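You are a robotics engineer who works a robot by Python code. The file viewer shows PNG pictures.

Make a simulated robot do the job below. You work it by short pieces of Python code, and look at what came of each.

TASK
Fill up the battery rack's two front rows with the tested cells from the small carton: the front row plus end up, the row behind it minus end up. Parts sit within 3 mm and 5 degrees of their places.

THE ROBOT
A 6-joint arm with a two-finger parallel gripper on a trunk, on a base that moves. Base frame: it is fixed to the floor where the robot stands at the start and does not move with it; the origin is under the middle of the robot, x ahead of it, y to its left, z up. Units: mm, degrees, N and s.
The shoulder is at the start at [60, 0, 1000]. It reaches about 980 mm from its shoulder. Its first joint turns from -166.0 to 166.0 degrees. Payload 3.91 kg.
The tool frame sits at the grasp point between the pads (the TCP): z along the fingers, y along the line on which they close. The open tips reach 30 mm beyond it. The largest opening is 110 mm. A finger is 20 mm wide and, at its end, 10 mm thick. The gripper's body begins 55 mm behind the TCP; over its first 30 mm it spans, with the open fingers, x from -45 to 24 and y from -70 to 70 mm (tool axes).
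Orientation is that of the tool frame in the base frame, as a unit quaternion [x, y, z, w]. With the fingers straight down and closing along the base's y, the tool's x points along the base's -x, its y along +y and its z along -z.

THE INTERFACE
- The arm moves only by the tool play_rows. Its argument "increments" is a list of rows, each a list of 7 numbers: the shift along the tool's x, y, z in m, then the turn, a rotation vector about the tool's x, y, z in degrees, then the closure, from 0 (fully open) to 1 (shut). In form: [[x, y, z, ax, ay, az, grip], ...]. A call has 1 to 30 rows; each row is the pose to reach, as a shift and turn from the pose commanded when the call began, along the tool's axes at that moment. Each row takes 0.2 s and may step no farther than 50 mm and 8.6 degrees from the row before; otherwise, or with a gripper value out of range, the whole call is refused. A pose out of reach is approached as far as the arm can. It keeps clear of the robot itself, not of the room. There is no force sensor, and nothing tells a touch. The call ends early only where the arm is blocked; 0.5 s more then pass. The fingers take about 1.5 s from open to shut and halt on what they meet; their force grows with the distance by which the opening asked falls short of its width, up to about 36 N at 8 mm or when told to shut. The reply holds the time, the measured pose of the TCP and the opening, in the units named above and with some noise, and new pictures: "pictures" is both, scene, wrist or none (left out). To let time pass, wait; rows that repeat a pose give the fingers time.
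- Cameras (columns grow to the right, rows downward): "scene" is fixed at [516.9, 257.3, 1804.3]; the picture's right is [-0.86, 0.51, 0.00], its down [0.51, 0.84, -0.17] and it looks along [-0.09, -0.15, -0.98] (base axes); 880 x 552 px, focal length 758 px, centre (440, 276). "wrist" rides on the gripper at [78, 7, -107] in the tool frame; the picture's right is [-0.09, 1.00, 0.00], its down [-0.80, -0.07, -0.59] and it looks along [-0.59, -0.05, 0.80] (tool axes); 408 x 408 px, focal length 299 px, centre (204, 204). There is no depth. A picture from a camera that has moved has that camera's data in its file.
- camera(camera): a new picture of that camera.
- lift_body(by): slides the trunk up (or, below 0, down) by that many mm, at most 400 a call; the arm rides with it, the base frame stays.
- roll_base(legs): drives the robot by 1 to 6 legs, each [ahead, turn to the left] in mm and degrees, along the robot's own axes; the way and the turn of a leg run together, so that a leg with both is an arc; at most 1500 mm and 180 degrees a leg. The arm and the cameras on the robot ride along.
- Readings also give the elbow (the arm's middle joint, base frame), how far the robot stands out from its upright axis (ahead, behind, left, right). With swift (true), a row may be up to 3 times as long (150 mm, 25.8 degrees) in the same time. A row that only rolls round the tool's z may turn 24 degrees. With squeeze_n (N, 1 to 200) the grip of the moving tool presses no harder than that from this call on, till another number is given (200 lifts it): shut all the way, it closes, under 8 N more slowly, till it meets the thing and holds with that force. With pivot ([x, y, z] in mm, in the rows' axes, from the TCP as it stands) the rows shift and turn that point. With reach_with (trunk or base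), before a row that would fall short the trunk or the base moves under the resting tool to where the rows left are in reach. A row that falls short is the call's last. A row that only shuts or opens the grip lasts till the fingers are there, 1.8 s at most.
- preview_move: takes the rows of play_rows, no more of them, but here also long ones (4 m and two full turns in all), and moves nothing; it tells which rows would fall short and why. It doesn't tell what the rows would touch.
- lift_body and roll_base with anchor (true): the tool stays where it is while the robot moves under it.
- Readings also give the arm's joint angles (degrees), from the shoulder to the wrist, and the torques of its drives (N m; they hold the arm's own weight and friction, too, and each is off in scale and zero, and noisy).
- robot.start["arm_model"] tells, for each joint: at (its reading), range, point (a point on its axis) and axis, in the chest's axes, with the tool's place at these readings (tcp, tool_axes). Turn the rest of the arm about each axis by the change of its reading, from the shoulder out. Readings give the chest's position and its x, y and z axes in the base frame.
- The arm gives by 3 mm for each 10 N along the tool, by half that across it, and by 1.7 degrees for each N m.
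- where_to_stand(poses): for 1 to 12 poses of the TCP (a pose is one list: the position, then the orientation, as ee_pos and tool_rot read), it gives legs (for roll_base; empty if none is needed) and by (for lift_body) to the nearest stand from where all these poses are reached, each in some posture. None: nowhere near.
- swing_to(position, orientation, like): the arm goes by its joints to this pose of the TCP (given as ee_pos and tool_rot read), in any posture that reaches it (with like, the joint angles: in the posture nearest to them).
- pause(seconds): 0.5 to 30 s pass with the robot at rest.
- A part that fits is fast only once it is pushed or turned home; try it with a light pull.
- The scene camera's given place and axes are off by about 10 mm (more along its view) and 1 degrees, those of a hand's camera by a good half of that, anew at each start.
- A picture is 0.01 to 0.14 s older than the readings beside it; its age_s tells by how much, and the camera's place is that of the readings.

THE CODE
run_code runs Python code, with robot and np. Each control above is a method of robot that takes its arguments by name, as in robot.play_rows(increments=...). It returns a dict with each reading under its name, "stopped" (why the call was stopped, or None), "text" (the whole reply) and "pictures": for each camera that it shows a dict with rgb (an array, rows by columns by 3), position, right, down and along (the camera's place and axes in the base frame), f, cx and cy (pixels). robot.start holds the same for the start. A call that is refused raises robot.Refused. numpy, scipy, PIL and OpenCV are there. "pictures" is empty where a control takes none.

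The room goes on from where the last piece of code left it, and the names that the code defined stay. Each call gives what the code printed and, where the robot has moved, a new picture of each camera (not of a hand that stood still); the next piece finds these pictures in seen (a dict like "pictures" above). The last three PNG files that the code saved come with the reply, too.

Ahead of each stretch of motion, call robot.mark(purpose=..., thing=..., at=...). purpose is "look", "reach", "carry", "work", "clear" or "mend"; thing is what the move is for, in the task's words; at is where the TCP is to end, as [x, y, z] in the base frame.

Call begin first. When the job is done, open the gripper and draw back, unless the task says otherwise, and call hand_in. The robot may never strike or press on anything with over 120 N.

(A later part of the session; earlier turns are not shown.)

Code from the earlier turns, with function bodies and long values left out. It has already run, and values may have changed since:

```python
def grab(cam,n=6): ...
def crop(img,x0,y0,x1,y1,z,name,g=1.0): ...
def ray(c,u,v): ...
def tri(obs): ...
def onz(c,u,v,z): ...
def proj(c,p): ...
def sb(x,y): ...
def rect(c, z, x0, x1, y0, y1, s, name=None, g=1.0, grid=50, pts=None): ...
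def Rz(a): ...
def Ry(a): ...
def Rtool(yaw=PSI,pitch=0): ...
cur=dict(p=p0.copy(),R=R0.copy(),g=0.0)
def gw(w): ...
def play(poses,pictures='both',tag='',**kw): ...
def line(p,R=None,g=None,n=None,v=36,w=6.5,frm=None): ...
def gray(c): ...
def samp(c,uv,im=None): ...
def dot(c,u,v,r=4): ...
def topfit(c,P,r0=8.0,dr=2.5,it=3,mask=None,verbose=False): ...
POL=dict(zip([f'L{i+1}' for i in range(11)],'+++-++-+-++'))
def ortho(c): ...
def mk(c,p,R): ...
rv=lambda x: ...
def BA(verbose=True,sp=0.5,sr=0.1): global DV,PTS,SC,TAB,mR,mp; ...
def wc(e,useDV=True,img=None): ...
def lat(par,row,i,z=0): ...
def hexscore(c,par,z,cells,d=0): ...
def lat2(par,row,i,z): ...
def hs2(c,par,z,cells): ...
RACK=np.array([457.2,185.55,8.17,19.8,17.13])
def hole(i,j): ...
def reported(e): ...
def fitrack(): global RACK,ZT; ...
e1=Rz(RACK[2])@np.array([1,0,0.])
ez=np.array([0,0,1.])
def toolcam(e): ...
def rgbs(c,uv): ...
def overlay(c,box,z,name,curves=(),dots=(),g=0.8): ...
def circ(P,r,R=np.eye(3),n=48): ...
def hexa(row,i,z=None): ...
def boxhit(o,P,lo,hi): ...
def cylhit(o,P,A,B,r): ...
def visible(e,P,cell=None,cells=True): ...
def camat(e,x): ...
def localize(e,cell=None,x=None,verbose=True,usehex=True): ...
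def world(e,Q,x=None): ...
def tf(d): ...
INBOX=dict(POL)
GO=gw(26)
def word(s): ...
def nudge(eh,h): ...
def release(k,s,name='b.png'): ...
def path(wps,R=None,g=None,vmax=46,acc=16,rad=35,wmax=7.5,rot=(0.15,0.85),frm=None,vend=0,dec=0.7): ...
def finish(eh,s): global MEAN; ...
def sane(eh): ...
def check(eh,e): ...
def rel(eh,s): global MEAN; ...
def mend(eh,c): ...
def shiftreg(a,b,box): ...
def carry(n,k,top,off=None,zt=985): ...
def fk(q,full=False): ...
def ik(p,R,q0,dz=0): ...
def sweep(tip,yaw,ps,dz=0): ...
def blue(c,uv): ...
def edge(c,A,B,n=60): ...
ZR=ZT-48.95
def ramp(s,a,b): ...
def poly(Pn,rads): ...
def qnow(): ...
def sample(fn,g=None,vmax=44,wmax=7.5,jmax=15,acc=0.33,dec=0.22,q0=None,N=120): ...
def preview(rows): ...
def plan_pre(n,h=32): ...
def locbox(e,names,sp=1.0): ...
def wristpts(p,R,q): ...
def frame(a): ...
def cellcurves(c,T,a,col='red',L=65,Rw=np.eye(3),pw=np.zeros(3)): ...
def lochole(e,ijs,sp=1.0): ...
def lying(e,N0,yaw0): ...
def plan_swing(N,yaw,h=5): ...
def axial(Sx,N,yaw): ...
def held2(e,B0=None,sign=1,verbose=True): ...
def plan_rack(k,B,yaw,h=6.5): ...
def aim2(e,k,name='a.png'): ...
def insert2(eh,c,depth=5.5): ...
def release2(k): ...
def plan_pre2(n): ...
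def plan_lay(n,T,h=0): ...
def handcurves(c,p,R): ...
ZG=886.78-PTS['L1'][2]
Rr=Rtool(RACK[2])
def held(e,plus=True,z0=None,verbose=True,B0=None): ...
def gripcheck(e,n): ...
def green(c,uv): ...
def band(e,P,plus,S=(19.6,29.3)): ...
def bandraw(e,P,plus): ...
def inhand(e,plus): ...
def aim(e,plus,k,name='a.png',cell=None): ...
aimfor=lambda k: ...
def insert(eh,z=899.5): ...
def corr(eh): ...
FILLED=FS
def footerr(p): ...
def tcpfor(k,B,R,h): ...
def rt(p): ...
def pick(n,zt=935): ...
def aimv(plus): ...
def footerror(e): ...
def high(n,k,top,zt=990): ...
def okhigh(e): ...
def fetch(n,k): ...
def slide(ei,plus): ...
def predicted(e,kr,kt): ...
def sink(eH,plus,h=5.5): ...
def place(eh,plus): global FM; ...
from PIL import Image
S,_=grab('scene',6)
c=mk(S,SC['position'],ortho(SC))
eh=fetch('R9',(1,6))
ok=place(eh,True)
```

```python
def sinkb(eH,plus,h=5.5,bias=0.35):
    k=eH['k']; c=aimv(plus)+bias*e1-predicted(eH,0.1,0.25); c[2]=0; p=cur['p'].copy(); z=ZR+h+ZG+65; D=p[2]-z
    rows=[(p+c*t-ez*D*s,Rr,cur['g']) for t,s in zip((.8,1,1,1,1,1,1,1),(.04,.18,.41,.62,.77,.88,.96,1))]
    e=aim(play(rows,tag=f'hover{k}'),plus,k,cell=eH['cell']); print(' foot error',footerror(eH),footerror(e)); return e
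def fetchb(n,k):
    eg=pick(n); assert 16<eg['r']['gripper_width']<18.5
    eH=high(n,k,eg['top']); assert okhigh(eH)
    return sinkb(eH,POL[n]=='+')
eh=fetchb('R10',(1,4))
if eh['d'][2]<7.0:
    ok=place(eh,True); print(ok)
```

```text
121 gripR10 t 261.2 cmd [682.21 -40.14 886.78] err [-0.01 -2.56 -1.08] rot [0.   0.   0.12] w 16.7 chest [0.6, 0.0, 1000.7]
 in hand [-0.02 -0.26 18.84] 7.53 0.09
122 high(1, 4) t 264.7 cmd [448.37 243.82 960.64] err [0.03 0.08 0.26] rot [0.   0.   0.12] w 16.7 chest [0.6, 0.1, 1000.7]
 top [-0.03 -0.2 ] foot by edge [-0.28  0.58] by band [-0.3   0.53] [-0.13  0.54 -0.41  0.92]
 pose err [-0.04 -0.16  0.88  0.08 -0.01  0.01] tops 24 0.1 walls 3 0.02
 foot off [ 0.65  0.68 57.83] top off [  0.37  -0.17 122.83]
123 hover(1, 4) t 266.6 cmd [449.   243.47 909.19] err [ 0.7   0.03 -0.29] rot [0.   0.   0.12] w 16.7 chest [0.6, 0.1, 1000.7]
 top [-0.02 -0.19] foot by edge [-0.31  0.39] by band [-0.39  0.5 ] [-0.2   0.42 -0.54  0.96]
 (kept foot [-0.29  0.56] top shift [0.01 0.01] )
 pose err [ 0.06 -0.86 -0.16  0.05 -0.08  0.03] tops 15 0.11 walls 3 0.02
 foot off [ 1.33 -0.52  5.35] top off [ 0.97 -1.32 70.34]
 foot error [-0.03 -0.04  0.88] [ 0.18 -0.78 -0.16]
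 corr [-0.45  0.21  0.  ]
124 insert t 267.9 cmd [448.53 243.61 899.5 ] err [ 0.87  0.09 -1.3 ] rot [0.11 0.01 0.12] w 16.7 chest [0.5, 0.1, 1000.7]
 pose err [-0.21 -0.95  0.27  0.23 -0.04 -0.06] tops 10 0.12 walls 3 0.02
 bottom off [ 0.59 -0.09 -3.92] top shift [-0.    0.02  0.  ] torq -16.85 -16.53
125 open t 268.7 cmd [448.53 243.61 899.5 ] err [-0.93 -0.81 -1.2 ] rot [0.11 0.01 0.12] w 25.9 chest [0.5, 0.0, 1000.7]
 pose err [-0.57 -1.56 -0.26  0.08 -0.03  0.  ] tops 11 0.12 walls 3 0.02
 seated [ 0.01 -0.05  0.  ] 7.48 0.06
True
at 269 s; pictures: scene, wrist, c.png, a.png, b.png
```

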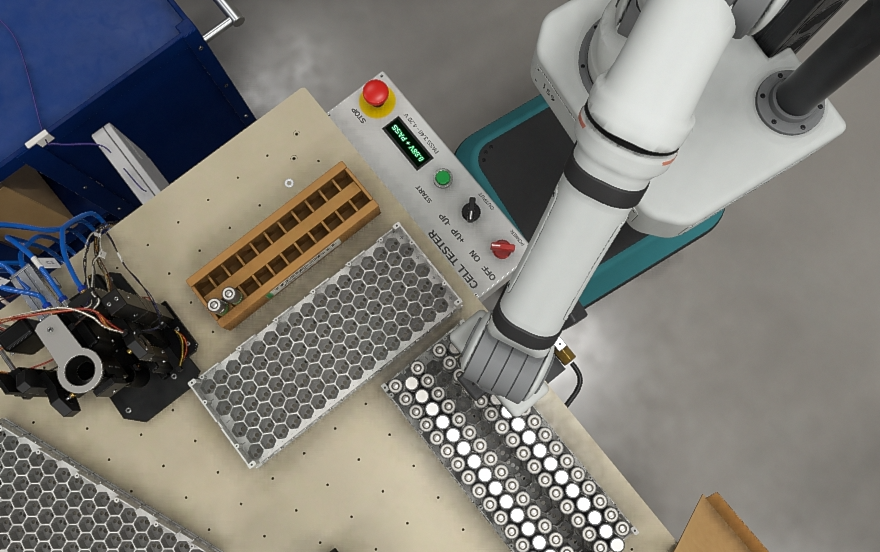

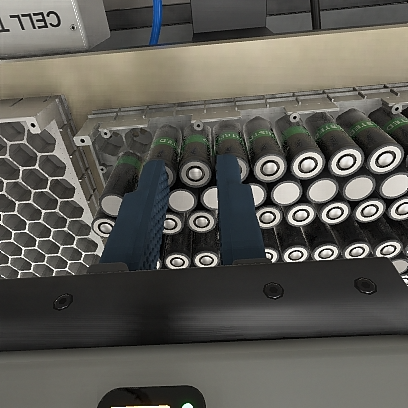

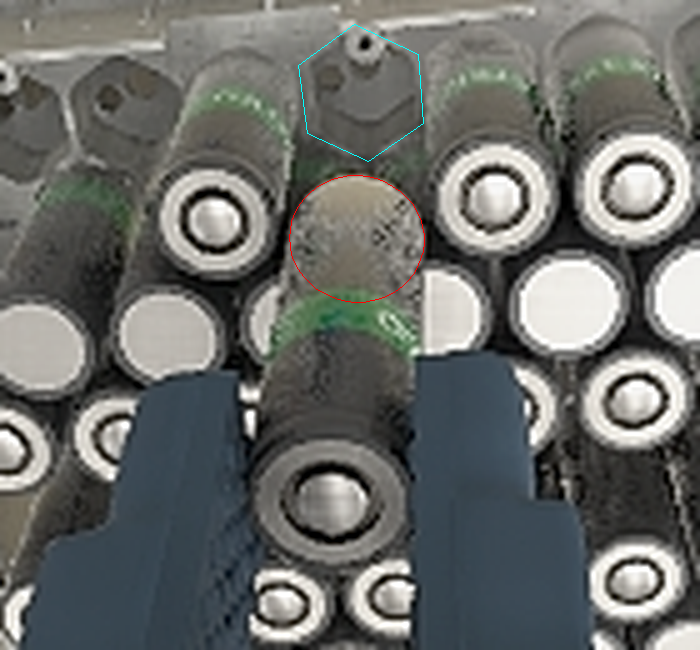

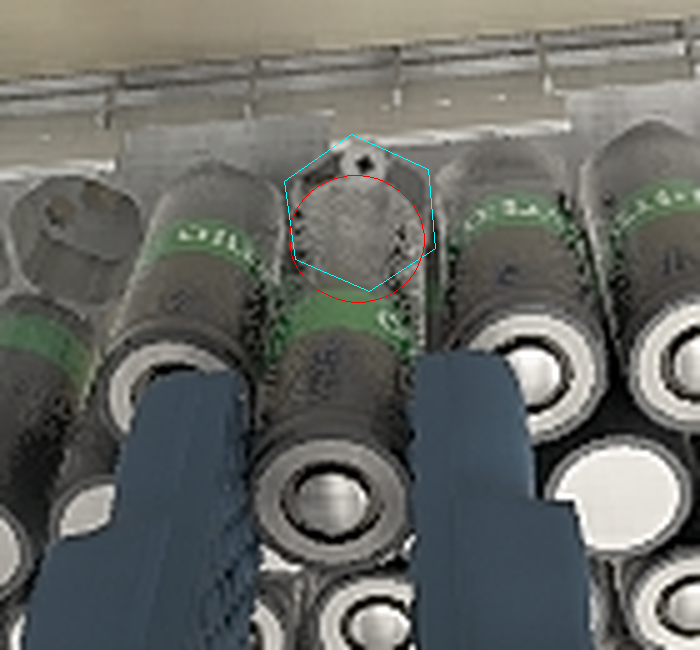

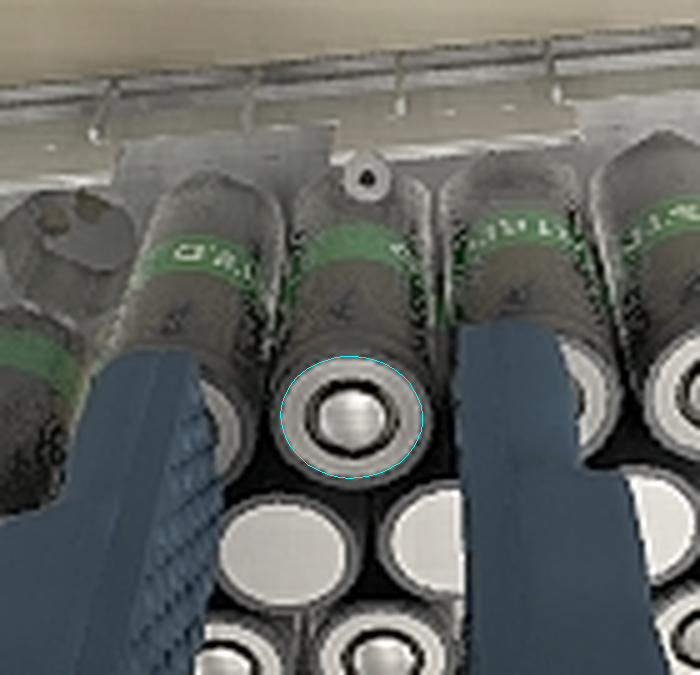

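```python
S,_=grab('scene',6); c=mk(S,SC['position'],ortho(SC))
for n in INBOX:
    t=topfit(c,PTS[n],7.6,2); print(n,np.round(t[0]-PTS[n],2),round(t[1],2))
    assert np.linalg.norm(t[0]-PTS[n])<3 and 7.3<t[1]<8
    PTS[n]=np.array([t[0][0],t[0][1],PTS[n][2]])
eh=fetch('L10',(1,2)); ok=place(eh,True); print(ok)
```

```text
L10 [ 0.06 -0.72  0.  ] 7.63
L11 [ 0.29 -1.29  0.  ] 7.62
126 gripL10 t 272.6 cmd [677.3   -5.39 886.78] err [-0.1  -0.61 -0.88] rot [0.   0.   0.12] w 16.7 chest [0.5, 0.0, 1000.8]
 in hand [-0.59 -0.25 18.84] 7.52 0.06
127 high(1, 2) t 276.0 cmd [453.32 204.56 960.64] err [ 0.28  0.14 -0.44] rot [0.   0.   0.12] w 16.7 chest [0.5, 0.0, 1000.8]
 top [-0.55 -0.2 ] foot by edge [-0.96  0.5 ] by band [-0.86  0.41] [-0.3   0.27 -0.32  0.94]
 pose err [-0.09 -0.09 -0.07  0.05  0.12  0.03] tops 22 0.11 walls 3 0.06
 foot off [ 0.48  0.68 56.88] top off [  0.23  -0.06 121.88]
128 hover(1, 2) t 277.7 cmd [453.56 204.21 909.19] err [-0.06 -0.71 -0.09] rot [0.   0.   0.12] w 16.7 chest [0.6, 0.0, 1000.7]
 top [-0.55 -0.21] foot by edge [-0.94  0.49] by band [-0.99  0.46] [-0.44  0.38 -0.45  0.95]
 (kept foot [-0.92  0.47] top shift [-0.   -0.01] )
 pose err [ 0.13 -1.2   0.17  0.07  0.    0.02] tops 15 0.12 walls 0 None
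 foot off [ 0.91 -0.82  5.67] top off [ 0.52 -1.56 70.67]
 foot error [-0.26 -0.02 -0.07] [ 0.13 -1.1   0.17]
 corr [-0.1   0.34  0.  ]
129 insert t 279.0 cmd [453.41 204.53 899.5 ] err [ 1.39 -1.73 -0.7 ] rot [0.11 0.01 0.12] w 16.7 chest [0.5, 0.1, 1000.8]
 pose err [ 0.08 -0.97  0.21  0.17  0.04 -0.07] tops 10 0.13 walls 0 None
 bottom off [ 0.75 -0.11 -3.98] top shift [-0.01 -0.01  0.  ] torq -16.44 -16.13
130 open t 279.8 cmd [453.41 204.53 899.5 ] err [ 1.19 -2.03 -0.7 ] rot [0.11 0.01 0.12] w 25.8 chest [0.5, 0.0, 1000.7]
 pose err [ 0.01 -1.1  -0.17  0.04  0.03 -0.03] tops 11 0.12 walls 0 None
 seated [-0.02 -0.07  0.  ] 7.48 0.06
True
at 280 s; pictures: scene, wrist, c.png, a.png, b.png
```

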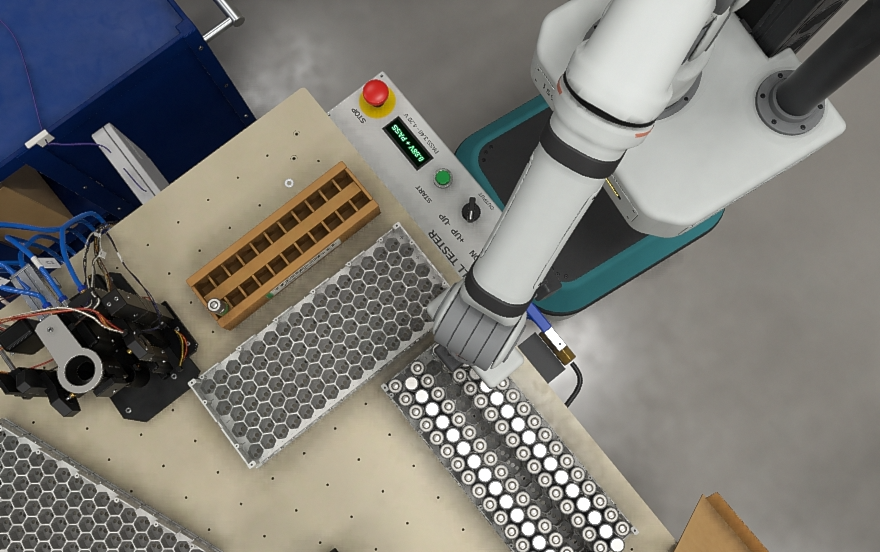

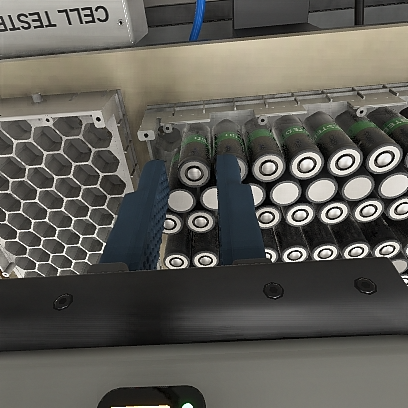

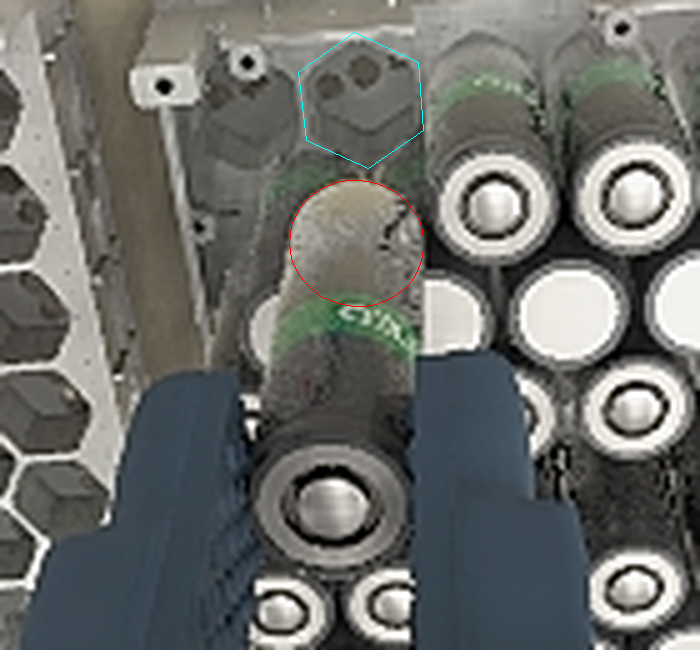

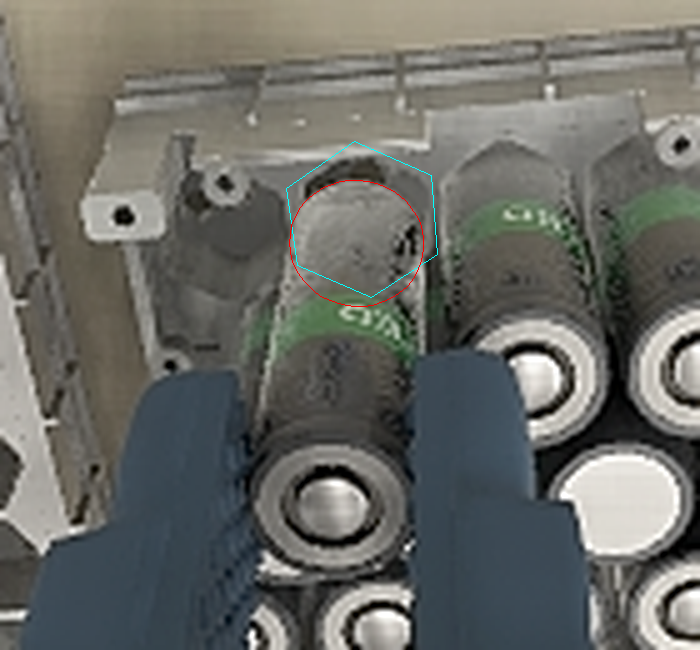

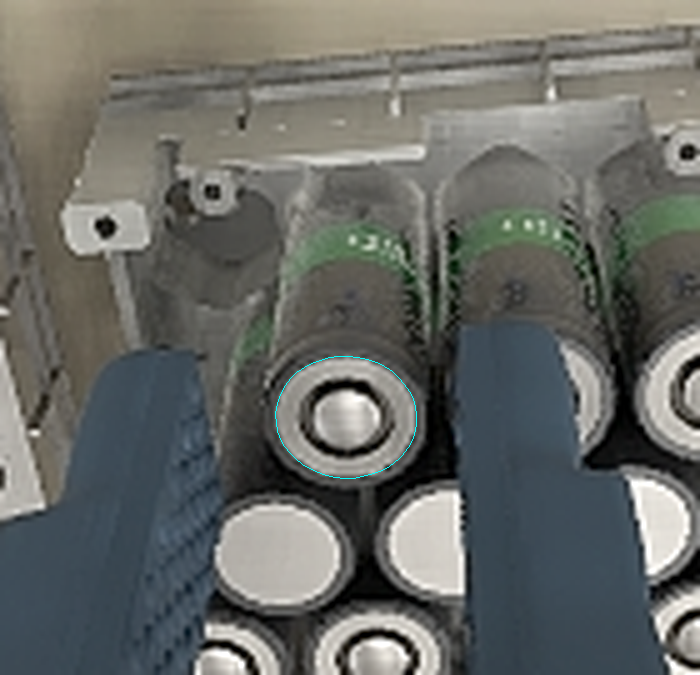

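```python
S,_=grab('scene',6); c=mk(S,SC['position'],ortho(SC))
for n in INBOX:
    t=topfit(c,PTS[n],7.6,2); print(n,np.round(t[0]-PTS[n],2),round(t[1],2))
    assert np.linalg.norm(t[0]-PTS[n])<3 and 7.3<t[1]<8
    PTS[n]=np.array([t[0][0],t[0][1],PTS[n][2]])
eh=fetchb('L11',(1,1))
if eh['d'][2]<7.0:
    ok=place(eh,True); print(ok)
```

```text
L11 [ 0.   -0.01  0.  ] 7.62
131 gripL11 t 283.6 cmd [699.57  -2.5  886.78] err [-0.57 -0.6  -0.18] rot [-0.02  0.23  0.12] w 16.7 chest [0.7, 0.0, 1000.7]
 in hand [ 0.37 -0.28 18.84] 7.53 0.05
132 high(1, 1) t 287.1 cmd [456.97 185.15 960.64] err [ 0.73 -1.55  0.46] rot [-0.02  0.23  0.12] w 16.7 chest [0.4, 0.0, 1000.8]
 top [ 0.38 -0.29] foot by edge [-0.09  0.37] by band [0.11 0.71] [-0.25  1.33 -0.29  0.67]
 pose err [-0.35 -1.76  0.49  0.13  0.07 -0.01] tops 22 0.11 walls 0 None
 foot off [ 0.08 -0.72 57.44] top off [ -0.27  -1.66 122.44]
133 hover(1, 1) t 288.9 cmd [457.45 185.12 909.19] err [-0.15  0.08 -0.79] rot [-0.02  0.23  0.12] w 16.7 chest [0.6, 0.1, 1000.7]
 top [ 0.38 -0.29] foot by edge [-0.03  0.45] by band [0.02 0.5 ] [-0.34  1.18 -0.36  0.42]
 (kept foot [-0.02  0.49] top shift [-0. -0.] )
 pose err [ 0.19  0.06 -0.06  0.06  0.03  0.01] tops 15 0.12 walls 0 None
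 foot off [1.39 0.8  5.44] top off [ 1.01 -0.05 70.44]
 foot error [-0.45 -1.56  0.49] [ 0.15  0.15 -0.06]
 corr [-0.44 -0.42  0.  ]
134 insert t 290.1 cmd [457.07 184.64 899.5 ] err [-1.17 -1.34  0.1 ] rot [-0.02  0.23  0.12] w 16.7 chest [0.6, 0.0, 1000.8]
 pose err [-0.29 -0.13  0.19  0.05  0.12  0.01] tops 10 0.13 walls 0 None
 bottom off [ 0.3   0.27 -4.  ] top shift [-0.01  0.02  0.  ] torq -16.05 -16.37
135 open t 290.9 cmd [457.07 184.64 899.5 ] err [-1.17 -1.44  0.  ] rot [-0.02  0.23  0.12] w 25.6 chest [0.5, 0.0, 1000.7]
 pose err [-0.17 -0.37 -0.02  0.02  0.21  0.03] tops 11 0.14 walls 0 None
 seated [-0.22  0.05  0.  ] 7.51 0.06
True
at 291 s; pictures: scene, wrist, c.png, a.png, b.png
```

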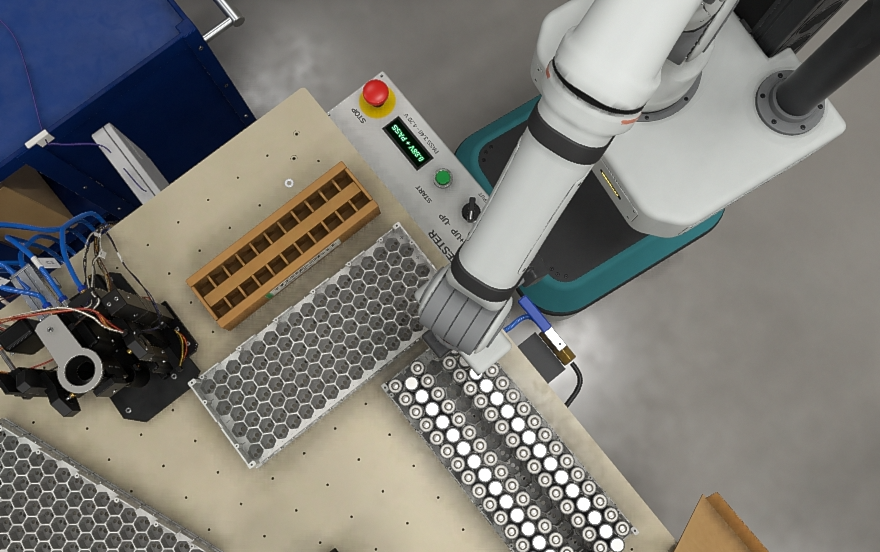

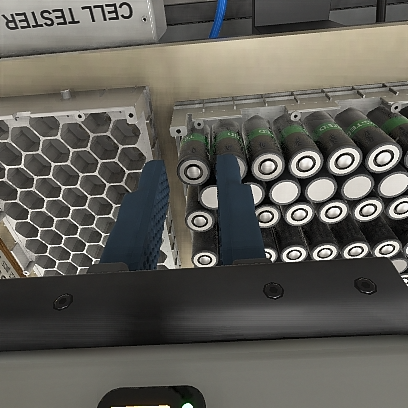

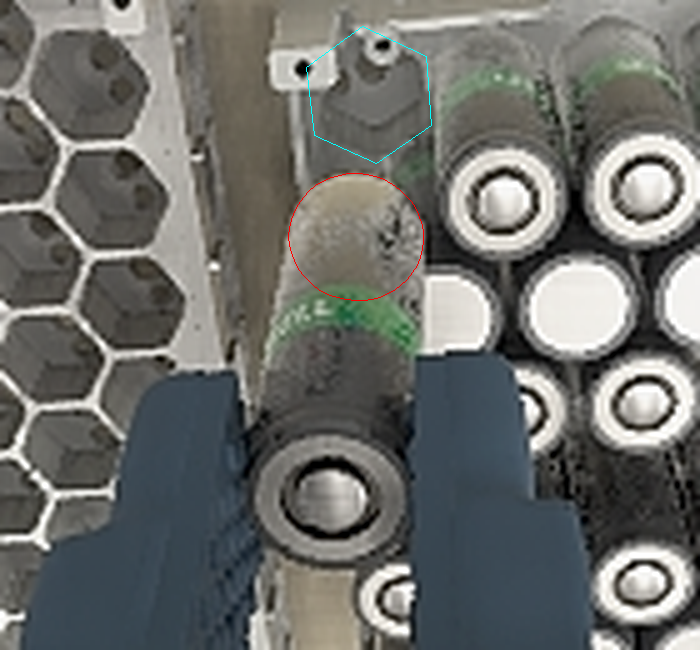

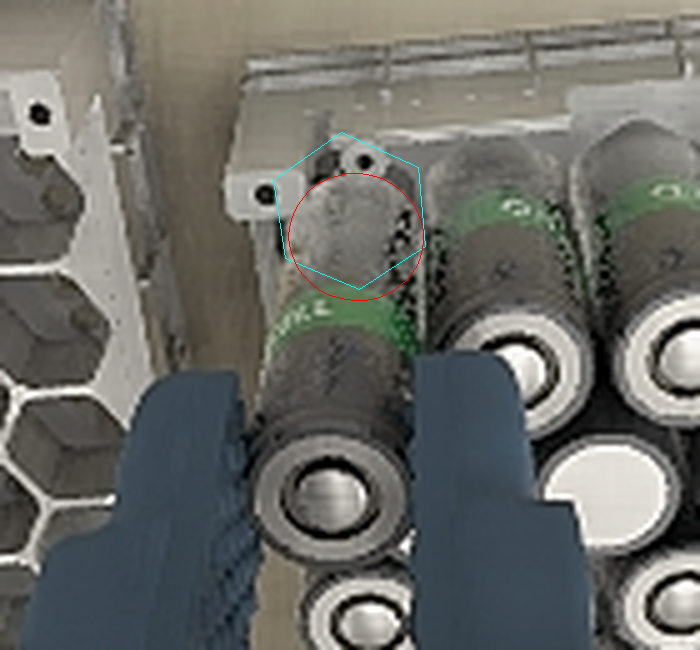

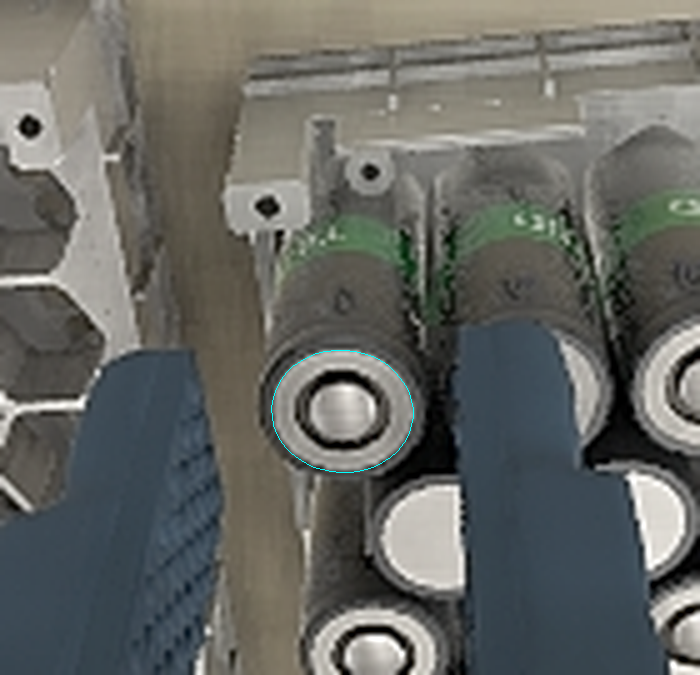

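```python
p=cur['p'].copy(); end=np.array([430.,90.,1020.])
robot.mark(purpose='clear',thing='battery rack',at=list(map(float,end)))
rows=path([[p[0],p[1],975.],end],Rr,GO,rad=[35])
n=len(rows); out=[]
j0=next(i for i,r in enumerate(rows) if r[0][2]>915)
for i,r in enumerate(rows):
    g=GO if i<j0 else GO*(1-min(1,(i-j0+1)/max(1,n-j0-1)))
    out.append((r[0],r[1],g))
print([ (np.round(r[0]).tolist(),round(r[2],2)) for r in out])
e=play(out,tag='back')
S,_=grab('scene',8); c=mk(S,SC['position'],ortho(SC))
for row in (1,2):
    for i in range(1,17):
        P=lat(RACK,row,i,ZT); t=topfit(c,P,7.6,2); print((row,i),np.round(tf(t[0]-P),2),round(t[1],2),round(t[2],2))
im=Image.fromarray(np.clip(S,0,255).astype(np.uint8)).crop((370,305,660,552)); im=im.resize((im.width*4,im.height*4),Image.LANCZOS); im.save('final.png')
```

```text
[([457.0, 185.0, 907.0], 0.76), ([457.0, 185.0, 928.0], 0.64), ([456.0, 181.0, 957.0], 0.51), ([449.0, 157.0, 984.0], 0.38), ([441.0, 129.0, 1002.0], 0.25), ([435.0, 107.0, 1012.0], 0.13), ([431.0, 94.0, 1018.0], 0.0), ([430.0, 90.0, 1020.0], 0.0)]
136 back t 292.8 cmd [ 430.   90. 1020.] err [-1.6 -0.9 -0.5] rot [-0.01  0.11  0.12] w 109.6 chest [0.5, 0.0, 1000.7]
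(1, 1) [ 0.36 -0.01  0.  ] 7.76 0.14
(1, 2) [0.44 0.14 0.  ] 7.9 0.12
(1, 3) [ 0.62 -0.25  0.  ] 7.92 0.13
(1, 4) [ 0.68 -0.14  0.  ] 7.9 0.12
(1, 5) [ 0.58 -0.2   0.  ] 8.05 0.15
(1, 6) [ 0.87 -0.29  0.  ] 8.04 0.19
(1, 7) [ 0.7  -0.17  0.  ] 8.14 0.13
(1, 8) [ 0.58 -0.25  0.  ] 8.15 0.15
(1, 9) [ 0.82 -0.34  0.  ] 8.17 0.15
(1, 10) [ 0.43 -0.43  0.  ] 8.09 0.23
(1, 11) [ 0.55 -0.51  0.  ] 7.97 0.2
(1, 12) [ 0.69 -0.28  0.  ] 7.92 0.18
(1, 13) [ 0.49 -0.14  0.  ] 8.04 0.18
(1, 14) [ 0.59 -0.19  0.  ] 7.75 0.12
(1, 15) [ 0.46 -0.16  0.  ] 7.85 0.14
(1, 16) [ 0.37 -0.26  0.  ] 7.72 0.1
(2, 1) [ 0.43 -0.22  0.  ] 7.68 0.14
(2, 2) [ 0.48 -0.05  0.  ] 7.72 0.15
(2, 3) [0.7  0.02 0.  ] 7.68 0.16
(2, 4) [ 0.49 -0.09  0.  ] 7.88 0.11
(2, 5) [ 0.49 -0.21  0.  ] 7.97 0.16
(2, 6) [ 0.49 -0.05  0.  ] 8.0 0.15
(2, 7) [ 0.6  -0.35  0.  ] 8.06 0.2
(2, 8) [ 0.63 -0.33  0.  ] 7.94 0.16
(2, 9) [ 0.44 -0.3   0.  ] 7.89 0.18
(2, 10) [ 0.51 -0.25  0.  ] 7.88 0.19
(2, 11) [ 0.44 -0.27  0.  ] 7.9 0.15
(2, 12) [ 0.46 -0.19  0.  ] 7.86 0.17
(2, 13) [ 0.53 -0.06  0.  ] 7.73 0.19
(2, 14) [ 0.37 -0.17  0.  ] 7.55 0.15
(2, 15) [0.45 0.05 0.  ] 7.58 0.14
(2, 16) [ 0.34 -0.13  0.  ] 7.38 0.16
Traceback (most recent call last):
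  File "code106", line 15, in <module>
    im=Image.fromarray(np.clip(S,0,255).astype(np.uint8)).crop((370,305,660,552)); im=im.resize((im.width*4,im.height*4),Image.LANCZOS); im.save('final.png')
                       ~~~~~~~^^^^^^^^^
TypeError: '>=' not supported between instances of 'dict' and 'int'
at 293 s; pictures: scene, wrist
```

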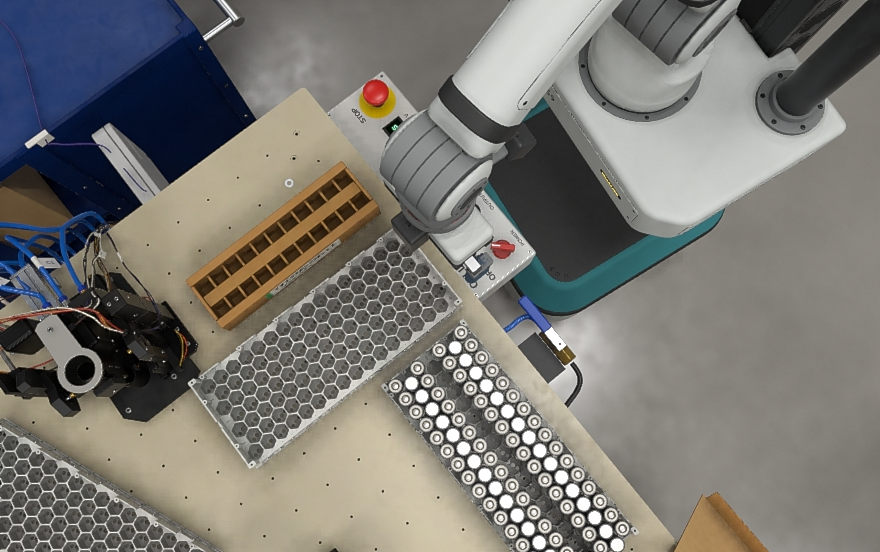

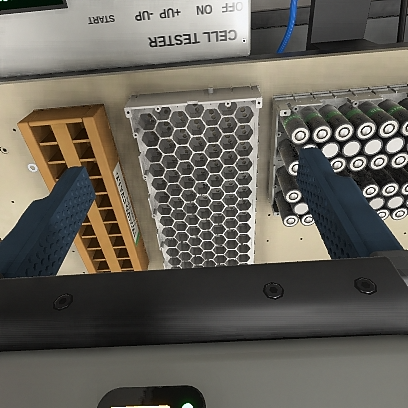

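```python
A=np.clip(S['rgb'],0,255).astype(np.uint8)
im=Image.fromarray(A).crop((370,305,660,552)); im=im.resize((im.width*4,im.height*4),Image.LANCZOS); im.save('final.png')
A0=robot.start['pictures']['scene']['rgb']
both=np.concatenate([A0[60:,100:700],A[60:,100:700]],1); Image.fromarray(both.astype(np.uint8)).resize((1800,738),Image.LANCZOS).save('cmp.png')
print(len(FILLED), sorted(k for k in FILLED if k[0]<=2))
```

```text
96 [(1, 1), (1, 2), (1, 3), (1, 4), (1, 5), (1, 6), (1, 7), (1, 8), (1, 9), (1, 10), (1, 11), (1, 12), (1, 13), (1, 14), (1, 15), (1, 16), (2, 1), (2, 2), (2, 3), (2, 4), (2, 5), (2, 6), (2, 7), (2, 8), (2, 9), (2, 10), (2, 11), (2, 12), (2, 13), (2, 14), (2, 15), (2, 16)]
at 293 s; pictures: final.png, cmp.png
```

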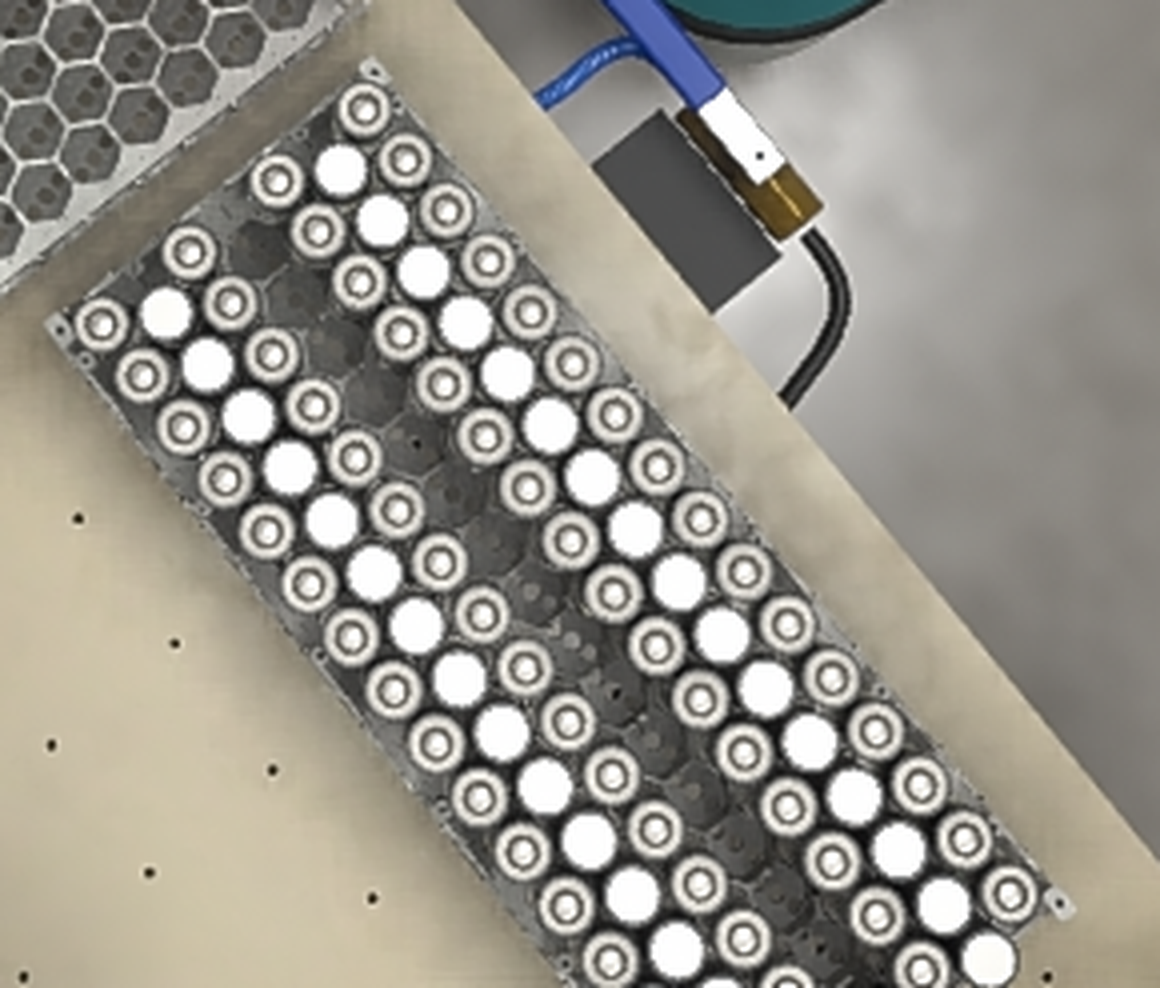

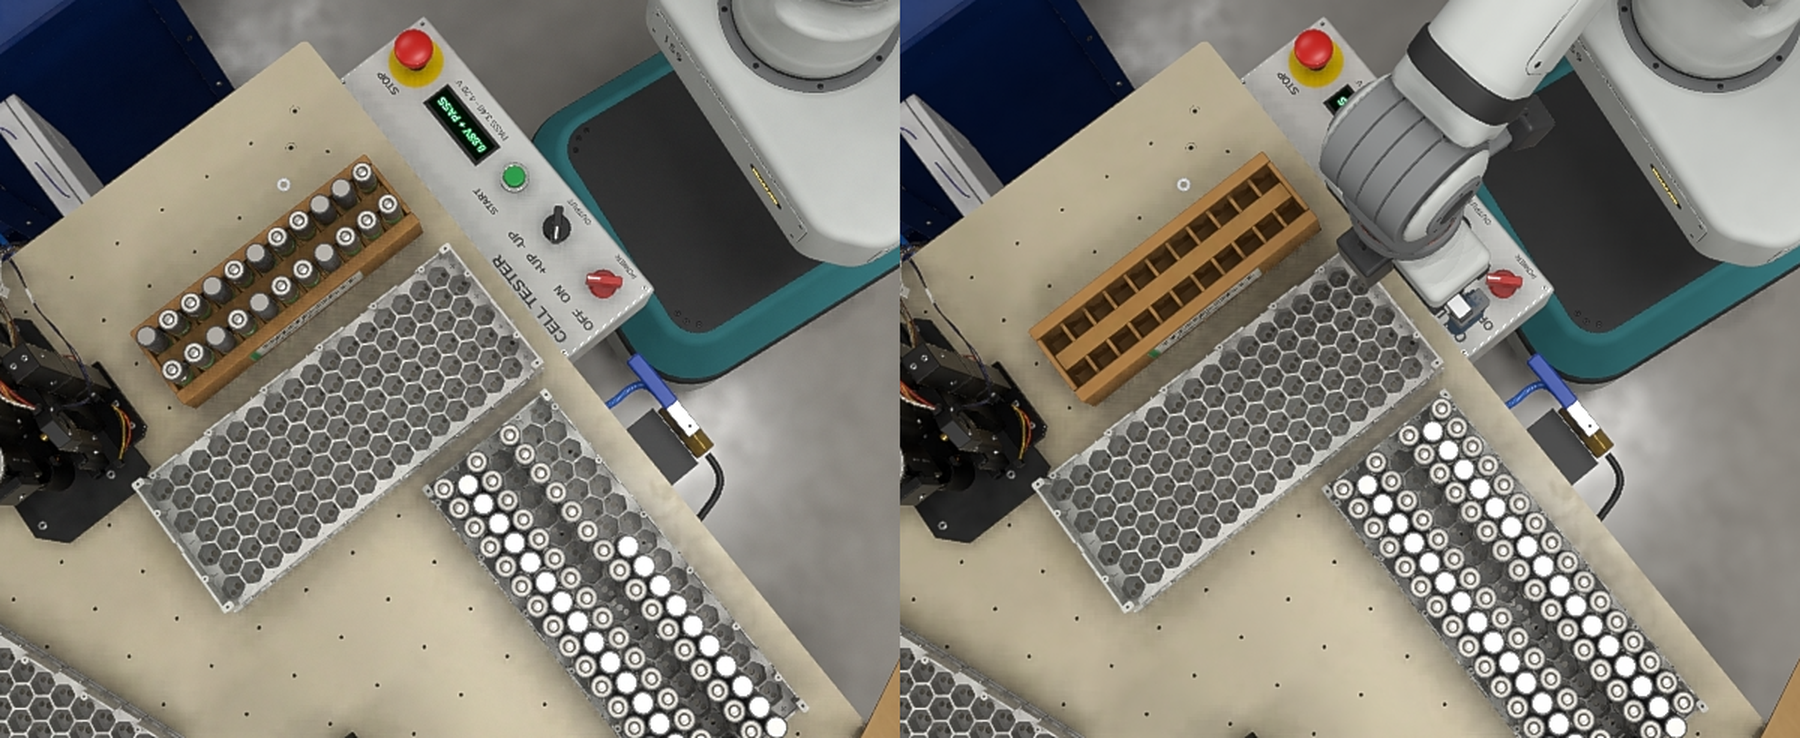

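Request:
hand_in()

```text
Handed in.
```

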